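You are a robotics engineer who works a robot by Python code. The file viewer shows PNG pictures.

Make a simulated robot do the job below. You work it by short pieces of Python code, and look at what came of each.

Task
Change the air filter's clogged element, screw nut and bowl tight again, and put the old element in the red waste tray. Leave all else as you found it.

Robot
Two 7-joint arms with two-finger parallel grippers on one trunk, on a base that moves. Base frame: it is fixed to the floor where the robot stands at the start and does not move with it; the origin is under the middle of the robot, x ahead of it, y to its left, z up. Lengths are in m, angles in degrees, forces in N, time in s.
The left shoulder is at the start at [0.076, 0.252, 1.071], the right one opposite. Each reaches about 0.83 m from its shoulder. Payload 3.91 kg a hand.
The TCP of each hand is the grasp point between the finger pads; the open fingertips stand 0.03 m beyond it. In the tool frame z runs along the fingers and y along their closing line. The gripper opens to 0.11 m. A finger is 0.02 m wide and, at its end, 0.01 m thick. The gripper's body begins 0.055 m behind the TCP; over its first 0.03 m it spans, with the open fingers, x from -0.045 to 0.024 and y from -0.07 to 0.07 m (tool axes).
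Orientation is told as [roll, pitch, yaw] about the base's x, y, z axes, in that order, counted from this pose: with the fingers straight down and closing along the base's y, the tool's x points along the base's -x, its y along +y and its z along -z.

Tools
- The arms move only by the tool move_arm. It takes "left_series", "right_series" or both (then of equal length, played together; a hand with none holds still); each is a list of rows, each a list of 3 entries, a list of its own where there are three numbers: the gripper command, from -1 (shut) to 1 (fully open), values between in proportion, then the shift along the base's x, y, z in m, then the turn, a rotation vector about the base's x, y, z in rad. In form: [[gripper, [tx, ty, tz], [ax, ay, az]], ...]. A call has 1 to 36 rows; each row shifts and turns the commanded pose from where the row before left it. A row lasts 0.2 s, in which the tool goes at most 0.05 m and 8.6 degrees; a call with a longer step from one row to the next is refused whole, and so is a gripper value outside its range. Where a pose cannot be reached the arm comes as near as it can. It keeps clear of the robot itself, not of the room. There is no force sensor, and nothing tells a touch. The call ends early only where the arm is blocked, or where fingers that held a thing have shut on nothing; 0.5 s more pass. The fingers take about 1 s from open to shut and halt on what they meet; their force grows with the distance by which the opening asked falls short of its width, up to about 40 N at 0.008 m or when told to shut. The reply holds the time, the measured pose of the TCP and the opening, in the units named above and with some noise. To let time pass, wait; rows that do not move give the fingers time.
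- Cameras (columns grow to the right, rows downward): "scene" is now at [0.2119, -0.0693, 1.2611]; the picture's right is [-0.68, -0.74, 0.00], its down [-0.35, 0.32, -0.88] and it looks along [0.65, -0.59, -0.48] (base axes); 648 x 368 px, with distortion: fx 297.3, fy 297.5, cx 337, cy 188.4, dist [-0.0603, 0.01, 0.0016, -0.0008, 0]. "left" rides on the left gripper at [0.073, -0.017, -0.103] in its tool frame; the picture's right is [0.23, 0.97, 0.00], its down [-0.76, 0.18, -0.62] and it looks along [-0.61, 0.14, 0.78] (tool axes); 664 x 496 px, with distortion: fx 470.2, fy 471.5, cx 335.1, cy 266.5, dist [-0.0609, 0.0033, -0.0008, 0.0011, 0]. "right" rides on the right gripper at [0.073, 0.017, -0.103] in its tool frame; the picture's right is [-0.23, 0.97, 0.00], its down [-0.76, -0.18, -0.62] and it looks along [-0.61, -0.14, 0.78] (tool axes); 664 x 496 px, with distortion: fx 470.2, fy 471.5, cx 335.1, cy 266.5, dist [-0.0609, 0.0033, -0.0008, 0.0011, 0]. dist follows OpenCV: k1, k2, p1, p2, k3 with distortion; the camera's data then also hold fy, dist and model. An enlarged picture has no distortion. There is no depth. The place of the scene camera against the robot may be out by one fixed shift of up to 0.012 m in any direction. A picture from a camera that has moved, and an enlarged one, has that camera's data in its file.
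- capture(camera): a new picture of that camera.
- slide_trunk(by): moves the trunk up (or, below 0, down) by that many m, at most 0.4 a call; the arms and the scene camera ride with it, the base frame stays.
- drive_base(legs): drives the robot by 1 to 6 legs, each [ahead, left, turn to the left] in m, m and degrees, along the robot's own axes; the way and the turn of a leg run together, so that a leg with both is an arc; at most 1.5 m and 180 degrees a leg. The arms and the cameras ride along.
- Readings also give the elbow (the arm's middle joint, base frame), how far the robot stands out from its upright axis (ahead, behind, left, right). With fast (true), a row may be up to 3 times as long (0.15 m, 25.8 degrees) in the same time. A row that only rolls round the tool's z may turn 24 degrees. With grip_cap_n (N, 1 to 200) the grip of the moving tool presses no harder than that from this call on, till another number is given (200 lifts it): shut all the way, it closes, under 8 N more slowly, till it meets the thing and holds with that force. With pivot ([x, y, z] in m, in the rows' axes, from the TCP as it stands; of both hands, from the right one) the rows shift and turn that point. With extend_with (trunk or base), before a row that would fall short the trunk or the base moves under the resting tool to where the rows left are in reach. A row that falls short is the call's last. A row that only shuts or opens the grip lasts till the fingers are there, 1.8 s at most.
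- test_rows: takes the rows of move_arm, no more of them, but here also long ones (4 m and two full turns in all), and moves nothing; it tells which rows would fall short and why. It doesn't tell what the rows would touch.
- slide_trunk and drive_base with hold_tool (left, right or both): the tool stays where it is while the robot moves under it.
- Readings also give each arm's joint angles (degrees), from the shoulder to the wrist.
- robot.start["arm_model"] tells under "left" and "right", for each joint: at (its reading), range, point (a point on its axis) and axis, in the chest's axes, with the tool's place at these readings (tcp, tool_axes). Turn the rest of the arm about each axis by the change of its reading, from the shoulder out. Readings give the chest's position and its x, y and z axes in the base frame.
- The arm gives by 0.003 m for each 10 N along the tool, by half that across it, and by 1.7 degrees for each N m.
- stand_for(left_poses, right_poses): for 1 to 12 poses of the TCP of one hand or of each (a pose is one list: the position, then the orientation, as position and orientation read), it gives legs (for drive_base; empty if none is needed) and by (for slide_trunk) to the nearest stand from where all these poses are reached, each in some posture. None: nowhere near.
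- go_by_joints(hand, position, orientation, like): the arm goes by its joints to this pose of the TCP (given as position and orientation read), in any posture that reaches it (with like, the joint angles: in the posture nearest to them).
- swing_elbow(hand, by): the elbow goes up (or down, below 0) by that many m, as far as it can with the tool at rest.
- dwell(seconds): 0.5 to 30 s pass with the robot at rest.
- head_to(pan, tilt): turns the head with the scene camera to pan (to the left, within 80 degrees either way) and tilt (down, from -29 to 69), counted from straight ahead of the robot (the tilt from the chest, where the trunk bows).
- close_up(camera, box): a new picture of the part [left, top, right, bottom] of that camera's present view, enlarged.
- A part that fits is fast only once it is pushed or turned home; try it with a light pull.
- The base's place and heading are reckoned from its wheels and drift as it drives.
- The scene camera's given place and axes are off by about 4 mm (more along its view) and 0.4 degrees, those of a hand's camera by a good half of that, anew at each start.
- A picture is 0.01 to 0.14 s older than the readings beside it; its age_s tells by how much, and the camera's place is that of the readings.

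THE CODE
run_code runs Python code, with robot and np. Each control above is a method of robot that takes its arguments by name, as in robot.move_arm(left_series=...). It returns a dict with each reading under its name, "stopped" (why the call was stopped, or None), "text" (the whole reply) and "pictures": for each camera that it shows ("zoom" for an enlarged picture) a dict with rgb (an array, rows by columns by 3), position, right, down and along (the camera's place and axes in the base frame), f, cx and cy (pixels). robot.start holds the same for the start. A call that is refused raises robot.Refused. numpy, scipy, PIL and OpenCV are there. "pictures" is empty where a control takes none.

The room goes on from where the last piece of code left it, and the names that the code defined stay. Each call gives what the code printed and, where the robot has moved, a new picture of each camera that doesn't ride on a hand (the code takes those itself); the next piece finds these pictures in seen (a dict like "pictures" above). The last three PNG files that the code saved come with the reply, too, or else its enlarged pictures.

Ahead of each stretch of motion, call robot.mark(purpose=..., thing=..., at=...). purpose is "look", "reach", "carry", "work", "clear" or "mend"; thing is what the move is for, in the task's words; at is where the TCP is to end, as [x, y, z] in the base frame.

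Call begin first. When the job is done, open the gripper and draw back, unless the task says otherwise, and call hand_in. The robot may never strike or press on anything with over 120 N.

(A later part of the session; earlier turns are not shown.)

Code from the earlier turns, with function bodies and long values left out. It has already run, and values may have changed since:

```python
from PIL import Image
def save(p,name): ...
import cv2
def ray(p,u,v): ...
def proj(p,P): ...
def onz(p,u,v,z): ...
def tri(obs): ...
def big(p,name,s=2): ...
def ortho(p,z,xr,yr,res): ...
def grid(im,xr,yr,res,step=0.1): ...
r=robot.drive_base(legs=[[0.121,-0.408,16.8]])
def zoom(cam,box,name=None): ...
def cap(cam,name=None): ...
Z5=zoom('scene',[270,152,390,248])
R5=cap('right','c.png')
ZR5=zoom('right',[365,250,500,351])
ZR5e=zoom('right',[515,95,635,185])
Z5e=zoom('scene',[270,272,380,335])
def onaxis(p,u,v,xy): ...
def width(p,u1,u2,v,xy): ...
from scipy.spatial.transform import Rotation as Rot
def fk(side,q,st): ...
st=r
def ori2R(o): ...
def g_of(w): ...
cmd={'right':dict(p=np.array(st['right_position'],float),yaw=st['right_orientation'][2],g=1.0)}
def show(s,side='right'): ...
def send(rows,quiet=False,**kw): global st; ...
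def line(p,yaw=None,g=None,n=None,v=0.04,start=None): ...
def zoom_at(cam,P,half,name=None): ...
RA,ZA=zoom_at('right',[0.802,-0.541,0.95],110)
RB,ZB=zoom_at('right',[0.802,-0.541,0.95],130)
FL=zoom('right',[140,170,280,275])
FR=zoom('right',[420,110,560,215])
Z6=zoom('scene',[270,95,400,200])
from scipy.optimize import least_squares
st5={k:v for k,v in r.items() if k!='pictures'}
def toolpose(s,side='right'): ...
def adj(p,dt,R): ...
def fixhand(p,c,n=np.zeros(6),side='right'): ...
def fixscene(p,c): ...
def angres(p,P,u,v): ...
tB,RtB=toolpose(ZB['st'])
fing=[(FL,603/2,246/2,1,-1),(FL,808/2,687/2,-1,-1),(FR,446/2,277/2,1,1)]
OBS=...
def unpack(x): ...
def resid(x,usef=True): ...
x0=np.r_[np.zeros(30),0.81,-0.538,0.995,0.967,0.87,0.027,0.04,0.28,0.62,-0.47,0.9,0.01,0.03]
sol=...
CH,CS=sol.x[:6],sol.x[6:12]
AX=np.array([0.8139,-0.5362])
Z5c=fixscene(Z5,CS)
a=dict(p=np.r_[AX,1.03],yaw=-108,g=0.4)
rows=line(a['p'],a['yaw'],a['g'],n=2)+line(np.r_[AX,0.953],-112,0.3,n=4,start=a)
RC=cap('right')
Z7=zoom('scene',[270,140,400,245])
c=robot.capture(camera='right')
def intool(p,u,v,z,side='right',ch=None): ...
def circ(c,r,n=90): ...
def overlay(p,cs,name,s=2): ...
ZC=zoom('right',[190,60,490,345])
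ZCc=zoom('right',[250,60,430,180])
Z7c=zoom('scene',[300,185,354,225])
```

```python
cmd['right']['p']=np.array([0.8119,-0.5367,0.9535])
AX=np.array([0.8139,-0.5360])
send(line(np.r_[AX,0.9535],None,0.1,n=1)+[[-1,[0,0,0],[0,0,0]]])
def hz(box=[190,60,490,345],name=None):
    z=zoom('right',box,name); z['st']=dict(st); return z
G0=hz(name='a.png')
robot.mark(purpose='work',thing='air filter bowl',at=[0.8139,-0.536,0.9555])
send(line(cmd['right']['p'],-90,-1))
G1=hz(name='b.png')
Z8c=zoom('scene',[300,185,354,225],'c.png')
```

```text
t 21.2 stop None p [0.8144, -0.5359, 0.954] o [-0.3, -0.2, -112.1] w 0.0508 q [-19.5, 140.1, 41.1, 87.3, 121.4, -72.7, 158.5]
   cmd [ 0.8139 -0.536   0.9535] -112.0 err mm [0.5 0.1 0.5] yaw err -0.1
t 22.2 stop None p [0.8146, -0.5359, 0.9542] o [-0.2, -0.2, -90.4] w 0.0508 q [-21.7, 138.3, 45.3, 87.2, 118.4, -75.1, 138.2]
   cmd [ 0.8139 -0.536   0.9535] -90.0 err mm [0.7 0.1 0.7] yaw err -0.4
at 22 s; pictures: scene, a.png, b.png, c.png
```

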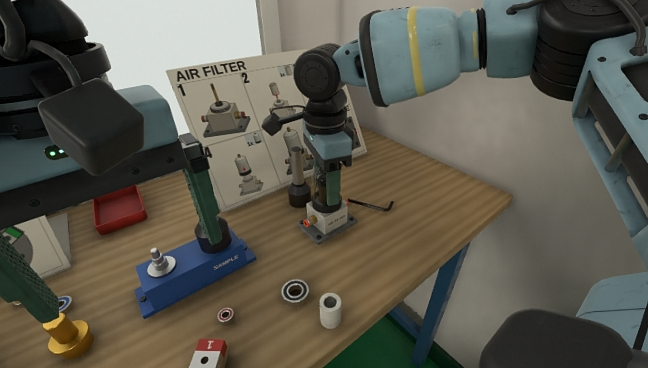

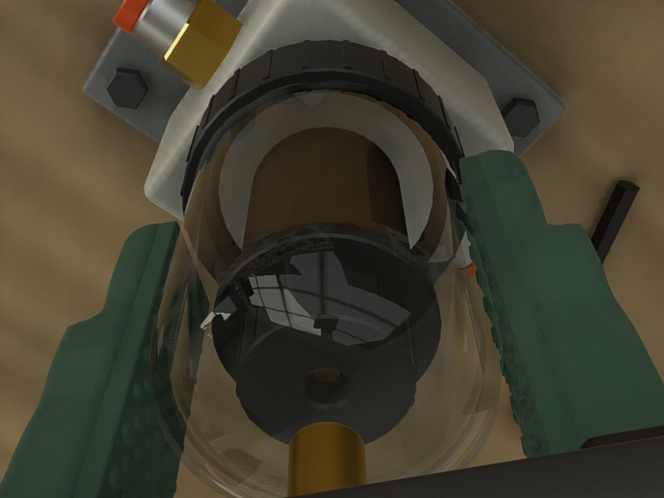

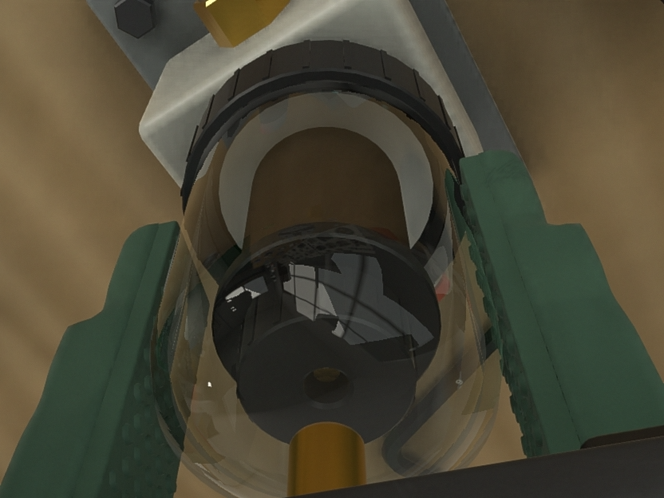

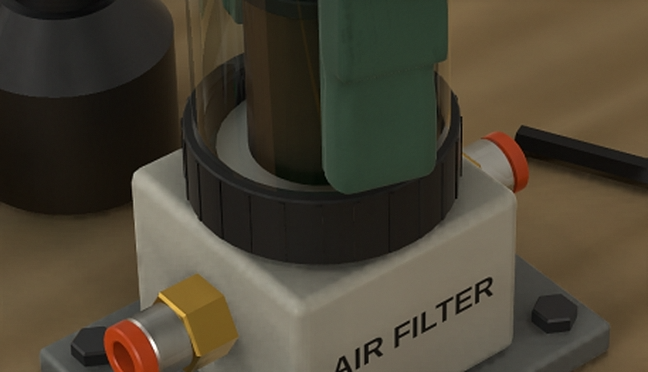

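```python
def roll(deg,dz=0.,g=None,step=23.5):
    g=cmd['right']['g'] if g is None else g
    n=int(np.ceil(abs(deg)/step)); return [[g,[0,0,dz/n],[0,0,float(np.radians(deg/n))]] for _ in range(n)]
try:
    send(roll(160,0.0015))
except robot.Refused as e:
    print('refused',e); send(roll(8,0.0015)+roll(152))
G2=hz(name='b.png')
Z9c=zoom('scene',[300,185,354,225],'c.png')
```

```text
t 24.0 stop None p [0.8147, -0.5347, 0.955] o [-0.1, -0.2, 70.1] w 0.0508 q [-30.9, 133.2, 61.1, 87.5, 108.8, -82.8, -18.4]
   cmd [ 0.8139 -0.536   0.955 ] 70.0 err mm [ 0.8  1.3 -0. ] yaw err 0.1
at 24 s; pictures: scene, b.png, c.png
```

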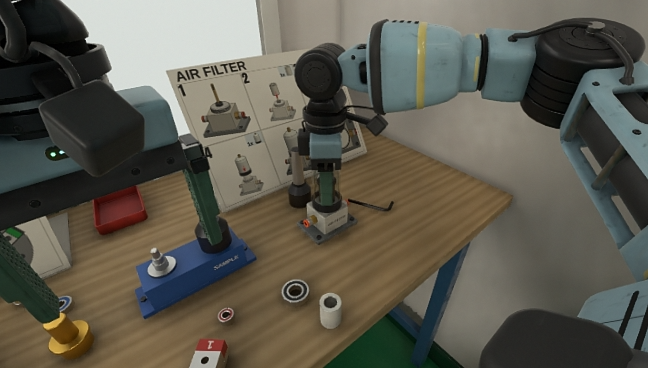

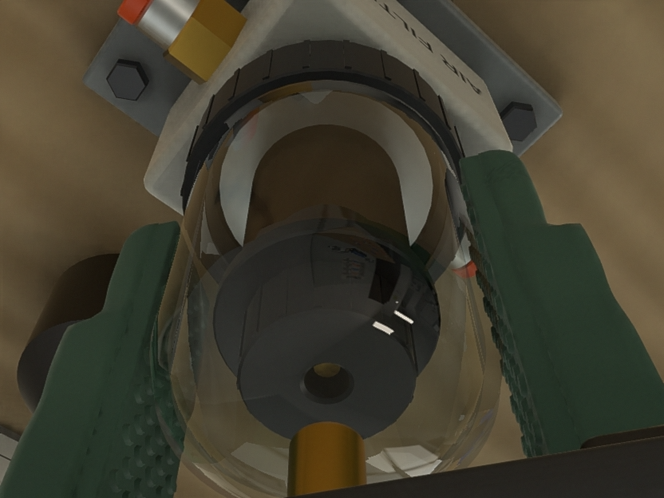

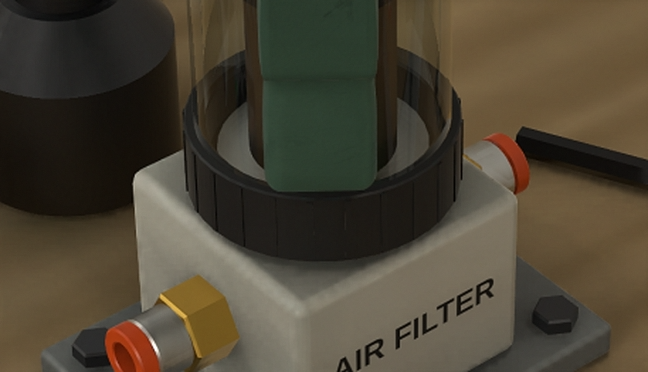

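```python
rows=roll(138,0.003)
for r_ in rows: r_[1][0]=0.0004/len(rows); r_[1][1]=0.0005/len(rows)
send(rows)
G3=hz(name='b.png')
Z10c=zoom('scene',[300,185,354,225],'c.png')
```

```text
t 25.6 stop None p [0.8148, -0.5355, 0.9569] o [-0.2, -0.1, -151.7] w 0.0508 q [-37.1, 131.4, 71.3, 87.2, 104.2, -88.3, -155.4]
   cmd [ 0.8143 -0.5355  0.958 ] 208.0 err mm [ 0.5  0.  -1.1] yaw err 0.3
at 26 s; pictures: scene, b.png, c.png
```

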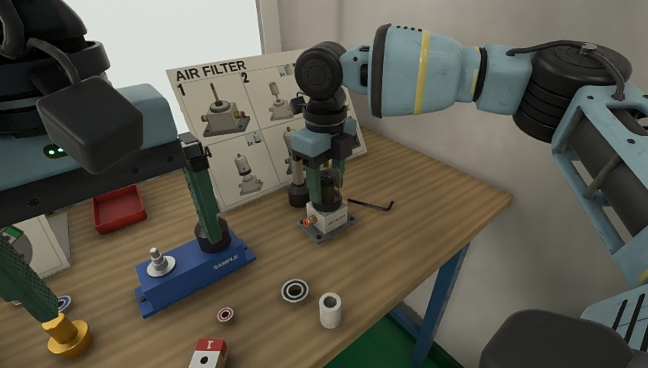

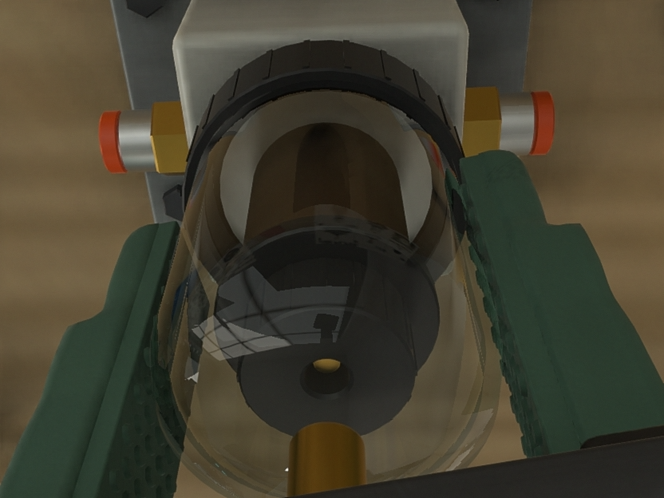

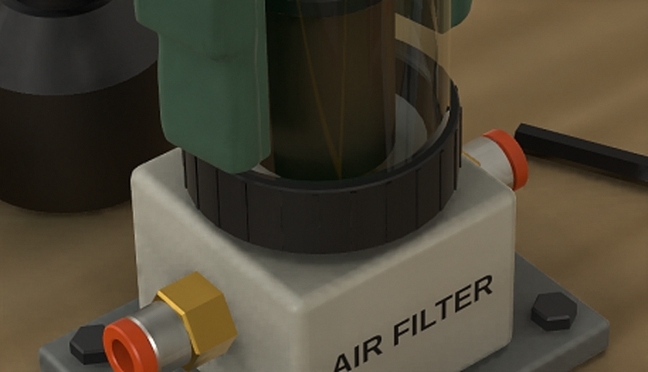

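```python
Z3=[0,0,0]
def grip(g): return [[g,[0,0,0],[0,0,0]]]
send(grip(0.22)+roll(-320,-0.0018,0.22)+grip(-1))
G4=hz(name='a.png')
send(roll(141,0.003))
G5=hz(name='b.png')
Z11c=zoom('scene',[300,185,354,225],'c.png')
```

```text
t 30.2 stop None p [0.8145, -0.5351, 0.9561] o [-0.3, 0.0, -112.1] w 0.0512 q [-20.0, 139.7, 42.2, 87.0, 121.0, -73.5, 158.6]
   cmd [ 0.8143 -0.5355  0.9562] -112.0 err mm [ 0.2  0.4 -0.1] yaw err -0.1
t 32.0 stop None p [0.8135, -0.5353, 0.9574] o [-0.3, 0.0, 29.2] w 0.0512 q [-29.1, 133.9, 58.9, 87.5, 110.1, -82.3, 22.1]
   cmd [ 0.8143 -0.5355  0.9592] 29.0 err mm [-0.8  0.2 -1.8] yaw err 0.2
at 32 s; pictures: scene, a.png, b.png, c.png
```

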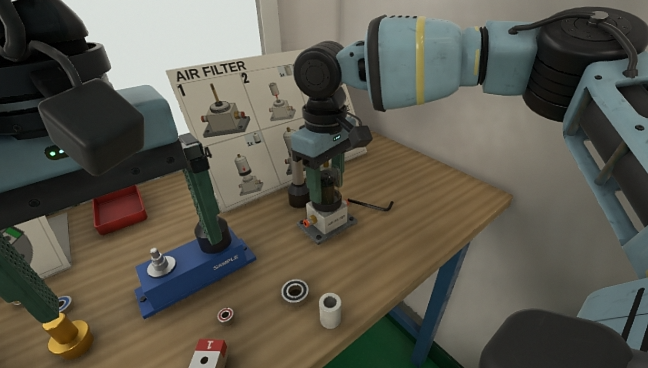

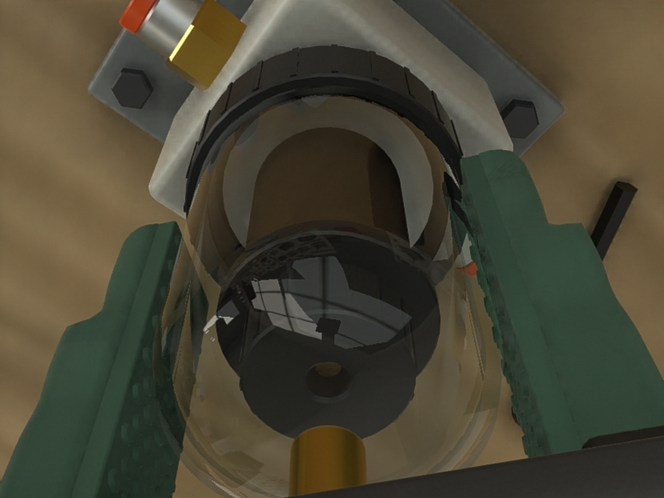

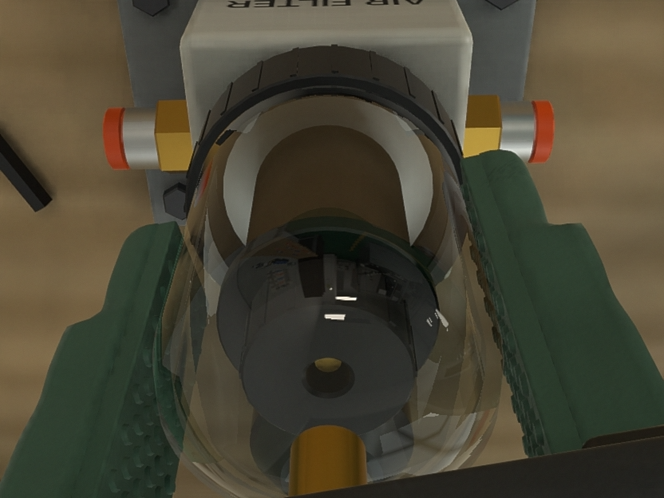

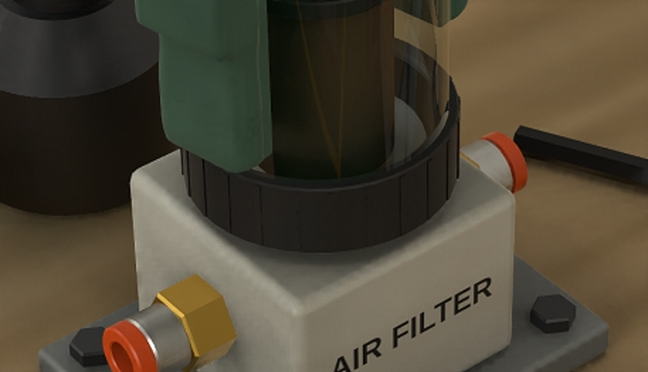

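```python
def zerr(): return (st['right_position'][2]-cmd['right']['p'][2])*1000
send(roll(94,0.0009))
if zerr()<-0.9:
    send(roll(88,0.0008))
G6=hz(name='b.png')
Z12c=zoom('scene',[300,185,354,225],'c.png')
```

```text
t 33.2 stop None p [0.815, -0.5352, 0.9577] o [-0.2, 0.0, 123.0] w 0.0512 q [-33.4, 132.3, 65.9, 87.3, 106.6, -85.6, -70.9]
   cmd [ 0.8143 -0.5355  0.9601] 123.0 err mm [ 0.7  0.3 -2.4] yaw err 0.0
t 34.3 stop None p [0.8143, -0.5344, 0.9585] o [-0.2, 0.0, -149.2] w 0.0512 q [-37.5, 131.4, 71.8, 86.9, 104.0, -88.5, -158.1]
   cmd [ 0.8143 -0.5355  0.9609] 211.0 err mm [ 0.   1.1 -2.4] yaw err -0.2
at 34 s; pictures: scene, b.png, c.png
```

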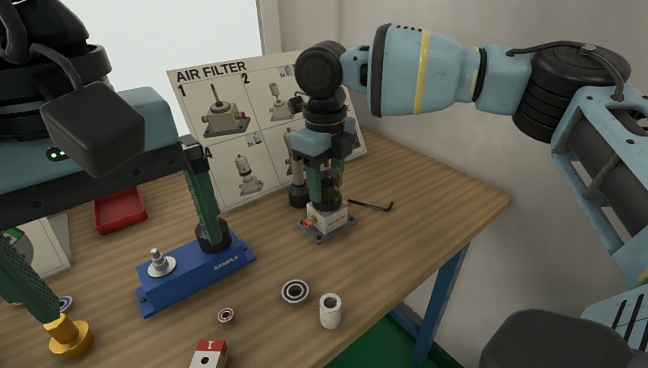

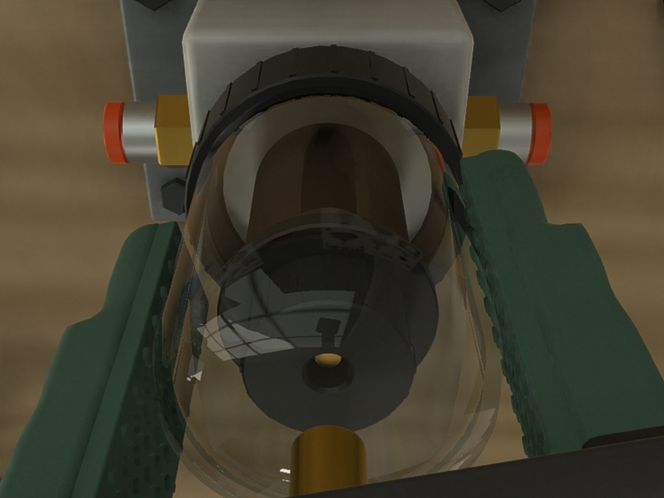

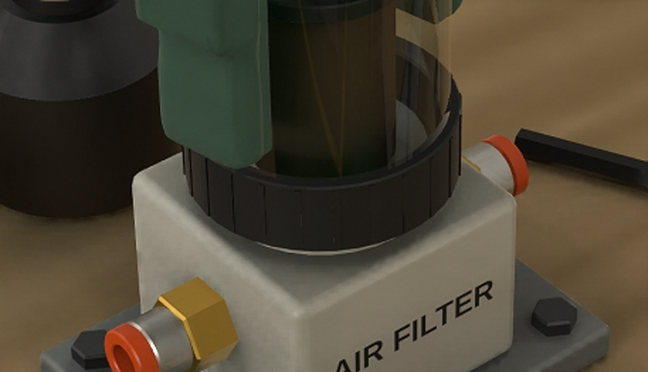

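```python
send([[-1,[0,0.0002,-0.002],Z3]]+grip(0.22)+roll(-323,-0.0003,0.22)+grip(-1))
G7=hz(name='a.png')
bowl_turn=643
send(roll(94,0.003)); bowl_turn+=94
for k in range(3):
    if zerr()>-1.0: break
    send(roll(70,0.0006)); bowl_turn+=70
print(bowl_turn)
G8=hz(name='b.png')
Z13c=zoom('scene',[300,185,354,225],'c.png')
```

```text
t 39.1 stop None p [0.8139, -0.5345, 0.9584] o [-0.4, -0.2, -112.3] w 0.0508 q [-20.5, 139.3, 43.4, 86.9, 120.2, -74.5, 159.2]
   cmd [ 0.8143 -0.5353  0.9586] -112.0 err mm [-0.4  0.8 -0.2] yaw err -0.3
t 40.3 stop None p [0.815, -0.5351, 0.9595] o [-0.4, -0.1, -18.2] w 0.0508 q [-26.2, 135.4, 54.0, 87.3, 113.0, -80.0, 68.4]
   cmd [ 0.8143 -0.5353  0.9616] -18.0 err mm [ 0.7  0.2 -2.1] yaw err -0.2
t 41.4 stop None p [0.815, -0.5352, 0.9599] o [-0.2, -0.1, 51.8] w 0.0508 q [-30.1, 133.3, 60.9, 87.6, 109.1, -83.3, -0.2]
   cmd [ 0.8143 -0.5353  0.9622] 52.0 err mm [ 0.7  0.1 -2.3] yaw err -0.2
t 42.3 stop None p [0.8138, -0.5357, 0.9602] o [-0.2, -0.2, 122.0] w 0.0508 q [-33.3, 132.2, 66.0, 87.3, 106.9, -85.7, -69.8]
   cmd [ 0.8143 -0.5353  0.9628] 122.0 err mm [-0.5 -0.4 -2.6] yaw err 0.0
t 43.3 stop None p [0.8139, -0.5356, 0.9607] o [-0.3, -0.1, -168.0] w 0.0508 q [-36.6, 131.5, 71.2, 87.0, 104.6, -88.6, -139.0]
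   cmd [ 0.8143 -0.5353  0.9634] 192.0 err mm [-0.4 -0.3 -2.7] yaw err 0.0
947
at 43 s; pictures: scene, a.png, b.png, c.png
```

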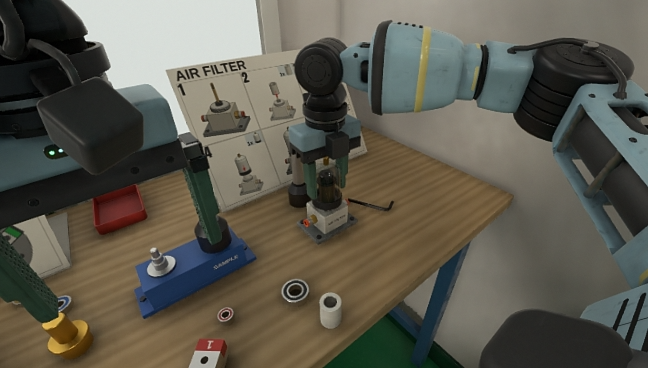

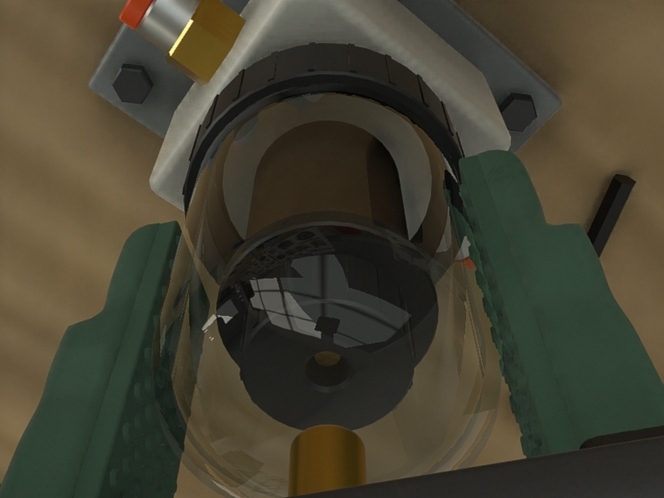

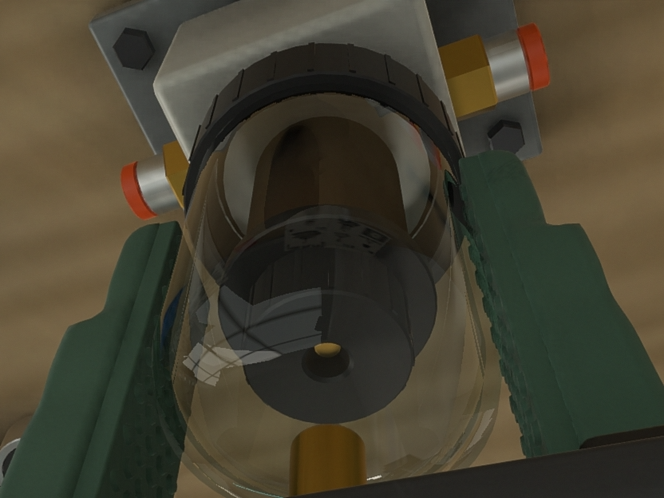

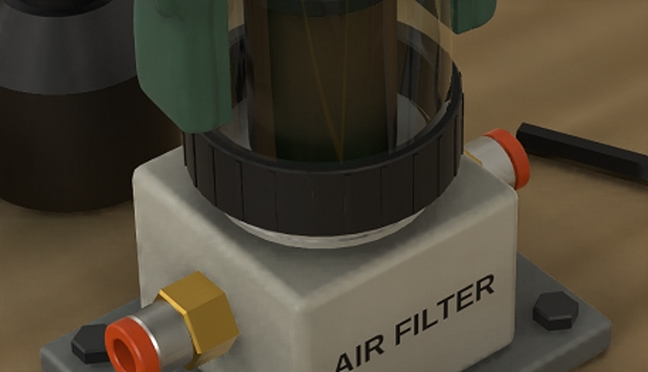

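```python
send([[-1,[0,0,-0.0024],Z3]]+grip(0.22)+roll(-302,-0.0002,0.22)+grip(-1))
G9=hz(name='a.png')
send(roll(141,0.0031)); bowl_turn+=141
for k in range(2):
    if zerr()>-1.0: break
    send(roll(88,0.0007)); bowl_turn+=88
print(bowl_turn)
G10=hz(name='b.png')
Z14c=zoom('scene',[300,185,354,225],'c.png')
```

```text
t 47.9 stop None p [0.8149, -0.5347, 0.9615] o [-0.2, -0.2, -110.3] w 0.0509 q [-20.5, 139.2, 44.1, 86.7, 119.9, -75.0, 157.3]
   cmd [ 0.8143 -0.5353  0.9608] -110.0 err mm [0.6 0.6 0.7] yaw err -0.3
t 49.8 stop None p [0.8158, -0.5354, 0.9644] o [0.2, 0.3, 31.2] w 0.0509 q [-29.1, 134.0, 59.5, 86.6, 110.8, -83.4, 19.5]
   cmd [ 0.8143 -0.5353  0.9639] 31.0 err mm [ 1.5 -0.1  0.5] yaw err 0.2
1088
at 50 s; pictures: scene, a.png, b.png, c.png
```

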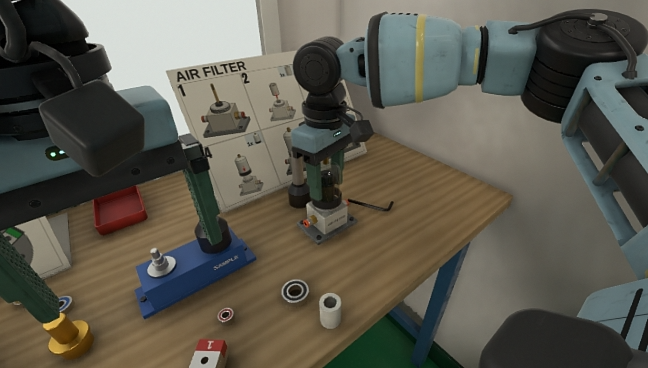

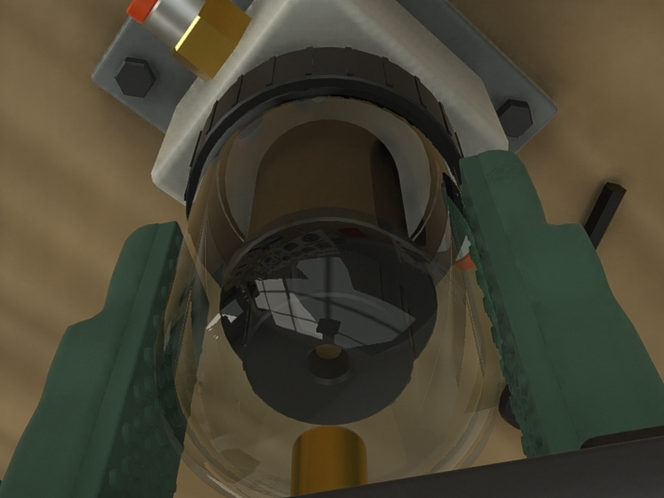

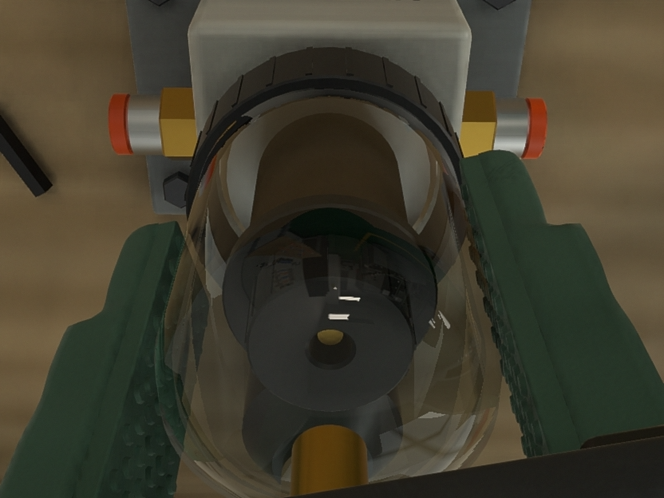

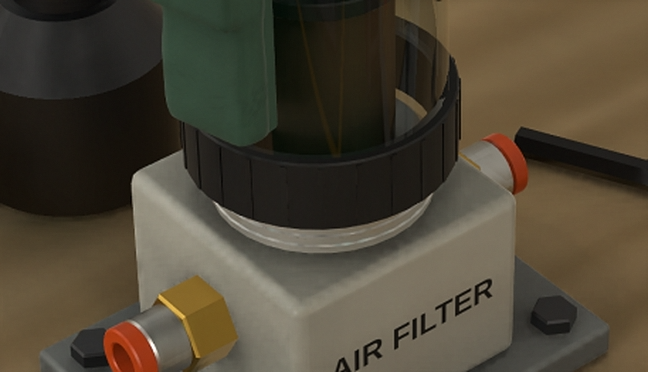

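```python
print('edge',[onz(fixhand(R5,CH),u,v,0.852)@np.array([[0.957,-0.289],[0.289,0.957],[0,0]]) for u,v in [(100,188),(600,82)]])
def curve(pts,rad=0.04):
    pts=[np.array(p,float) for p in pts]; out=[pts[0]]
    rads=rad if hasattr(rad,'__len__') else [rad]*len(pts)
    for i in range(1,len(pts)-1):
        a,b,c=pts[i-1:i+2]; la,lc=np.linalg.norm(a-b),np.linalg.norm(c-b); r_=rads[i-1]
        p0=b+(a-b)/la*min(r_,la/2); p2=b+(c-b)/lc*min(r_,lc/2)
        for t in np.linspace(0,1,12): out.append((1-t)**2*p0+2*t*(1-t)*b+t*t*p2)
    out.append(pts[-1]); out=np.array(out); s=np.r_[0,np.cumsum(np.linalg.norm(np.diff(out,axis=0),axis=1))]
    return out,s
def samples(L,v,v0,v1,acc=0.008):
    ss=np.linspace(0,L,400); vv=np.minimum(v,np.minimum(np.sqrt(v0**2+2*acc*ss),np.sqrt(v1**2+2*acc*(L-ss))))
    tt=np.r_[0,np.cumsum(np.diff(ss)/((vv[1:]+vv[:-1])/2))]
    return ss,tt
def path(pts,yaw=None,g=None,rad=0.04,v=0.04,v0=0.006,v1=0.004,yspan=(0,1),gspan=(0,1),start=None,acc=0.008):
    c=start or cmd['right']; yaw=c['yaw'] if yaw is None else yaw; g=c['g'] if g is None else g
    out,s=curve([c['p']]+list(pts),rad); ss,tt=samples(s[-1],v,v0,v1,acc)
    n=int(np.ceil(max(tt[-1],abs(yaw-c['yaw'])/8.4/(yspan[1]-yspan[0]))))
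    f=np.arange(n+1)/n; sk=np.interp(f*tt[-1],tt,ss); P=np.stack([np.interp(sk,s,out[:,i]) for i in range(3)],1)
    Y=np.interp(f,yspan,[c['yaw'],yaw]); G=np.interp(f,gspan,[c['g'],g])
    return [[float(G[i+1]),(P[i+1]-P[i]).tolist(),[0,0,float(np.radians(Y[i+1]-Y[i]))]] for i in range(n)]
BOWL=np.array([0.748,-0.722])
AX=np.array([0.8143,-0.5353])
robot.mark(purpose='carry',thing='air filter bowl',at=[0.748,-0.722,0.906])
rows=path([np.r_[AX,1.06],np.r_[BOWL,1.03],np.r_[BOWL,0.909]],yaw=-35,rad=[0.025,0.06],yspan=(0.2,0.85))
print(len(rows)); send(rows)
G11=hz(name='b.png')
Z15=zoom('scene',[290,160,440,260]); big(Z15,'c.png')
```

```text
edge [array([ 0.4232, -1.0047]), array([ 0.4275, -0.5978])]
14
t 53.0 stop None p [0.7495, -0.7214, 0.9082] o [-0.1, 0.2, -35.0] w 0.0509 q [-16.2, 102.4, 46.3, 103.2, 97.6, -86.0, 73.9]
   cmd [ 0.748 -0.722  0.909] -35.0 err mm [ 1.5  0.6 -0.8] yaw err 0.0
at 53 s; pictures: scene, b.png, c.png
```

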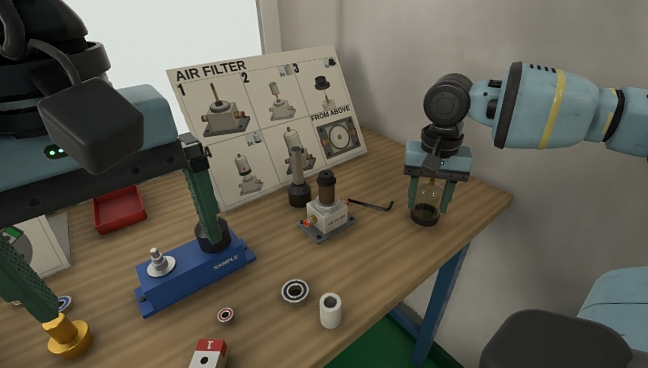

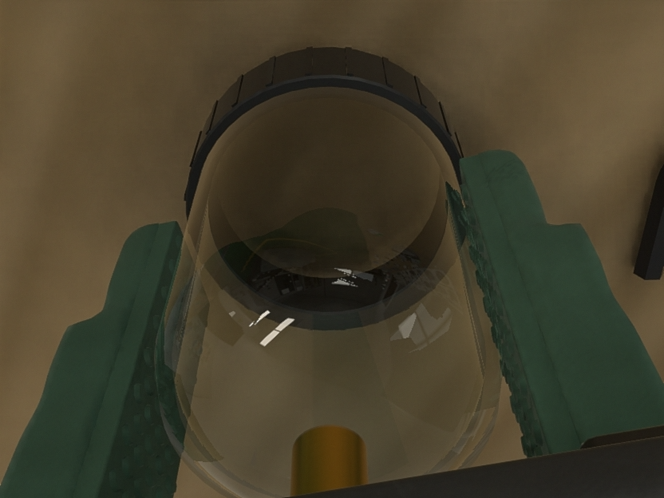

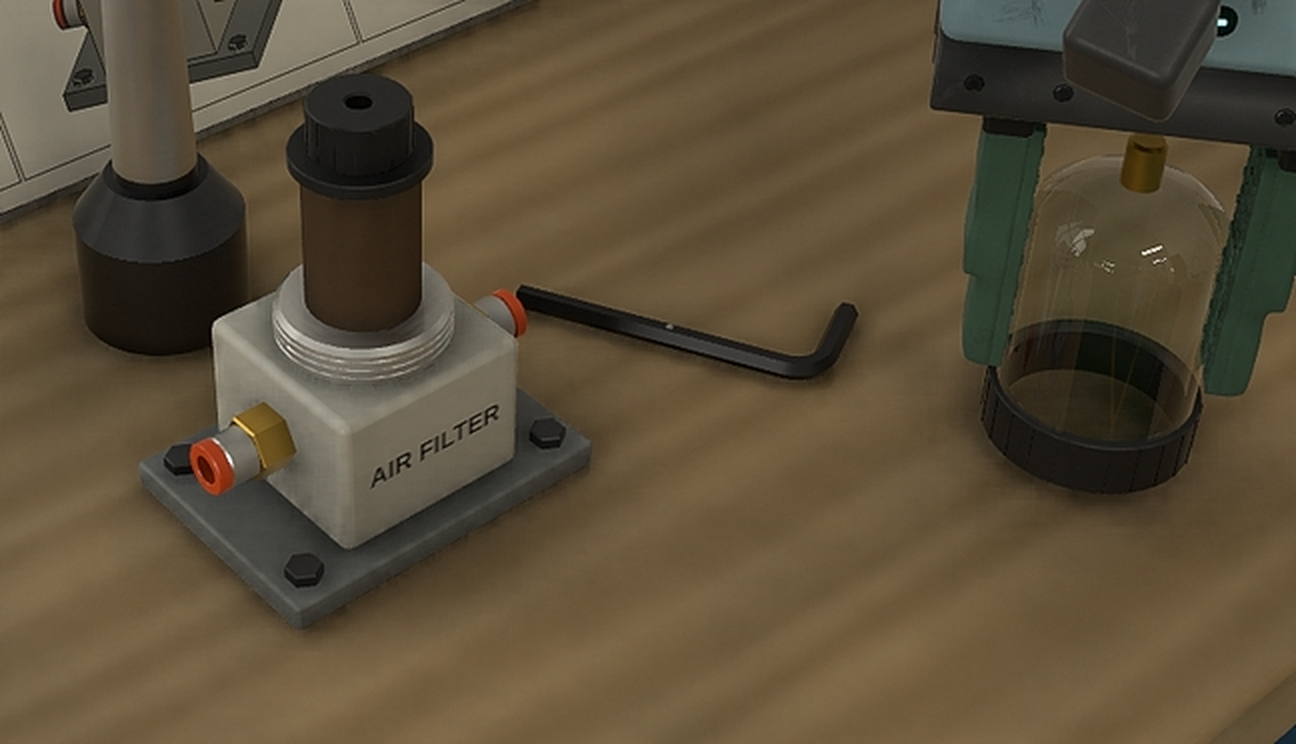

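```python
send(line(np.r_[BOWL,0.9045],n=2))
if zerr()<0.5: send(line(np.r_[BOWL,0.902],n=1))
ZN0=zoom('scene',[280,165,374,219]); 
overlay(fixscene(ZN0,CS),[(np.r_[AX,0.9685],0.0135),(np.r_[AX,0.9555],0.018),(np.r_[AX,0.9515],0.018),(np.r_[AX,0.9105],0.015),(np.r_[AX,0.9105],0.0215)],'c.png')
G12=hz(name='b.png')
```

```text
t 53.7 stop None p [0.7504, -0.7224, 0.9063] o [-0.2, 0.2, -35.0] w 0.0509 q [-16.6, 102.5, 46.0, 103.2, 97.5, -85.4, 73.8]
   cmd [ 0.748  -0.722   0.9045] -35.0 err mm [ 2.4 -0.4  1.8] yaw err 0.0
at 54 s; pictures: scene, c.png, b.png
```

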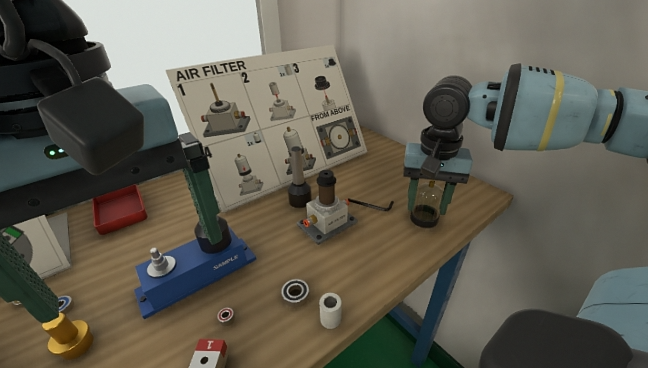

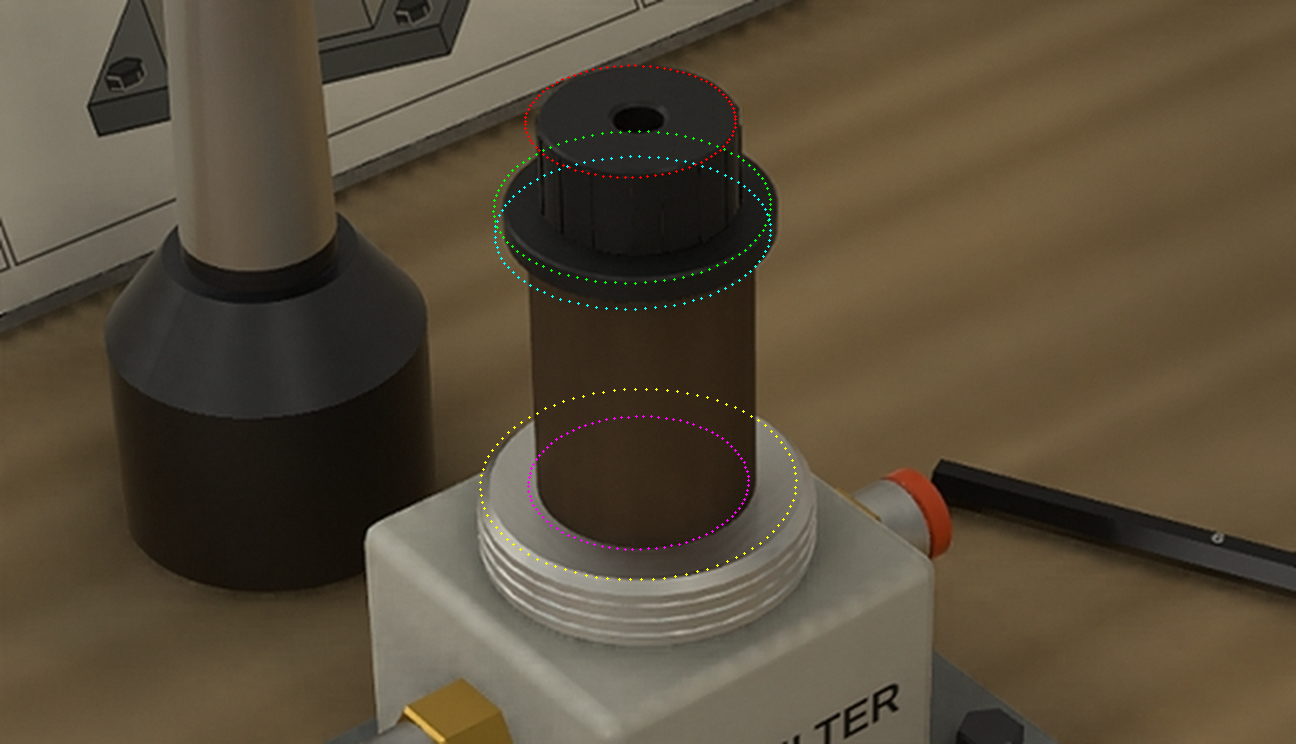

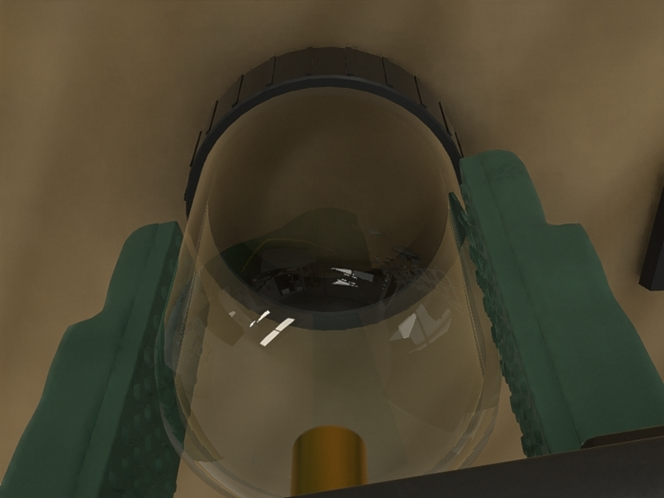

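```python
BOWL_POSE=dict(cmd['right']); BOWL_ST=dict(st)
robot.mark(purpose='reach',thing='nut',at=[0.8143,-0.5353,0.9875])
rows=grip(0.3)+path([np.r_[BOWL,1.025],np.r_[AX,1.03],np.r_[AX,0.989]],yaw=-112,g=-0.15,rad=[0.04,0.025],yspan=(0.1,0.95),gspan=(0.4,0.8))
print(len(rows)); send(rows)
N0=hz(); overlay(fixhand(N0,CH),[(np.r_[AX,0.9685],0.0132),(np.r_[AX,0.9685],0.0035),(np.r_[AX,0.9562],0.0175),(np.r_[AX,0.9105],0.0215)],'b.png')
ZN1=zoom('scene',[280,150,374,204]); big(ZN1,'c.png')
```

```text
14
t 57.6 stop None p [0.8173, -0.5312, 0.999] o [0.4, 0.1, -112.1] w 0.0507 q [-21.3, 137.9, 51.7, 84.1, 117.6, -82.4, 160.0]
   cmd [ 0.8143 -0.5353  0.989 ] -112.0 err mm [ 3.   4.1 10. ] yaw err -0.1
at 58 s; pictures: scene, b.png, c.png
```

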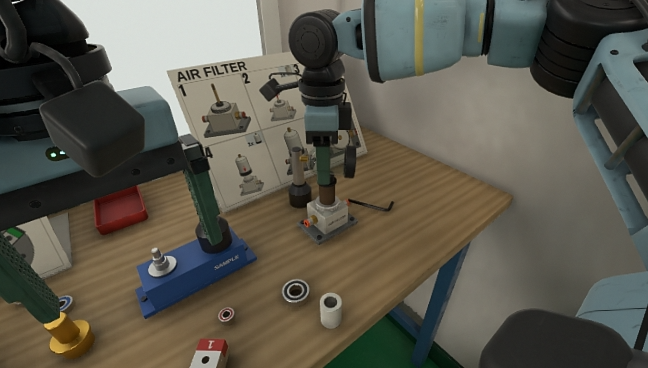

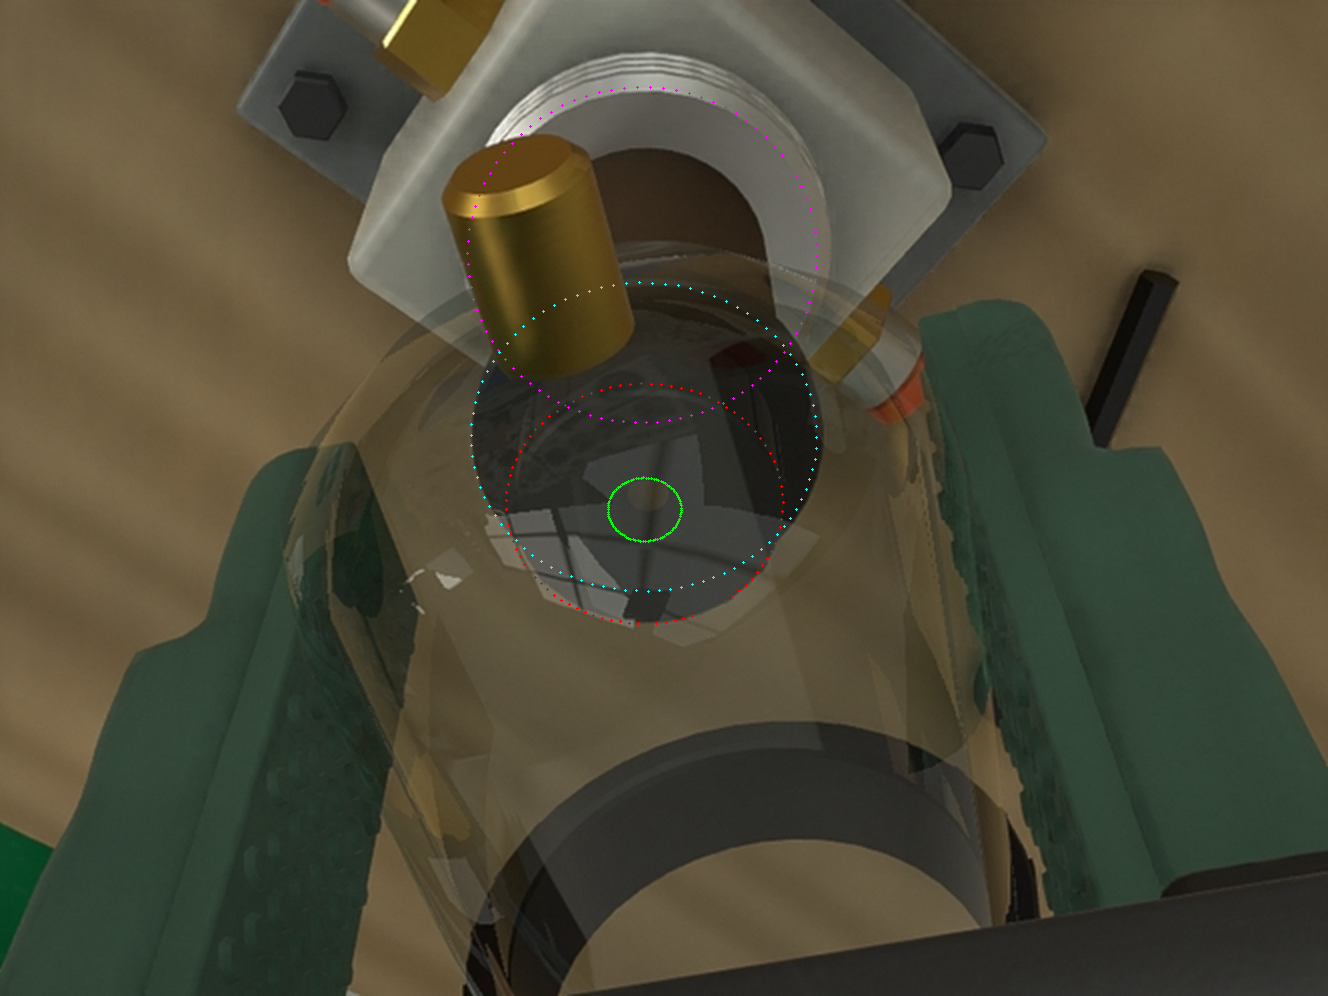

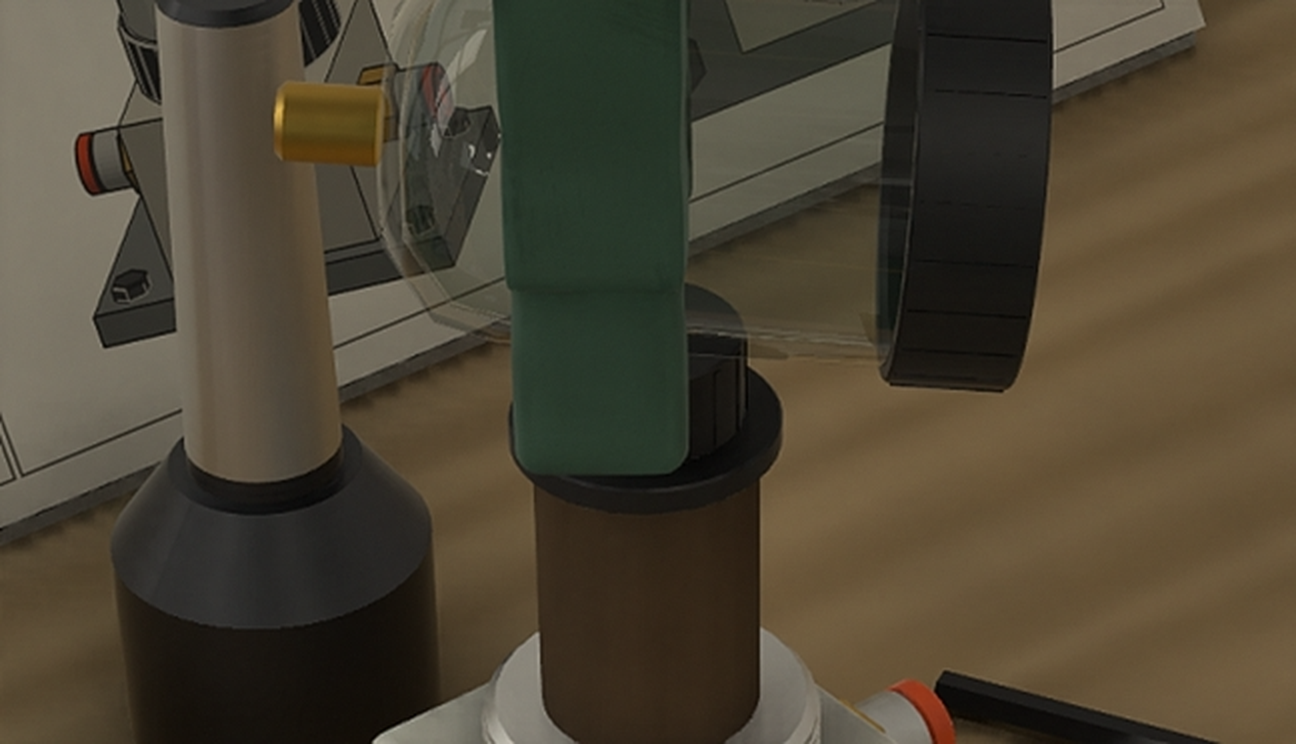

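```python
print([round(r_[0],2) for r_ in rows])
robot.mark(purpose='mend',thing='air filter bowl',at=[0.79,-0.57,1.05])
c0=dict(cmd['right']); c0['g']=-1
rows=path([np.r_[AX,1.03],[0.79,-0.57,1.05]],yaw=-100,g=-1,rad=0.02,yspan=(0.5,1),start=c0)
print([round(r_[0],2) for r_ in rows])
send(rows)
M0=cap('right'); M0['st']=dict(st); big(M0,'a.png')
ZM=zoom('scene',[250,20,470,245]); big(ZM,'b.png')
ZM2=zoom('scene',[290,90,420,185]); big(ZM2,'c.png')
```

```text
[0.3, -1.0, -1.0, -1.0, -1.0, -1.0, -0.87, -0.71, -0.54, -0.38, -0.22, -0.15, -0.15, -0.15]
[-1.0, -1.0, -1.0, -1.0, -1.0, -1.0]
t 59.3 stop None p [0.7915, -0.57, 1.0507] o [-0.1, 0.0, -100.0] w 0.0505 q [-13.5, 131.9, 52.5, 88.2, 118.1, -90.0, 147.1]
   cmd [ 0.79 -0.57  1.05] -100.0 err mm [1.5 0.  0.7] yaw err 0.0
at 59 s; pictures: scene, a.png, b.png, c.png
```

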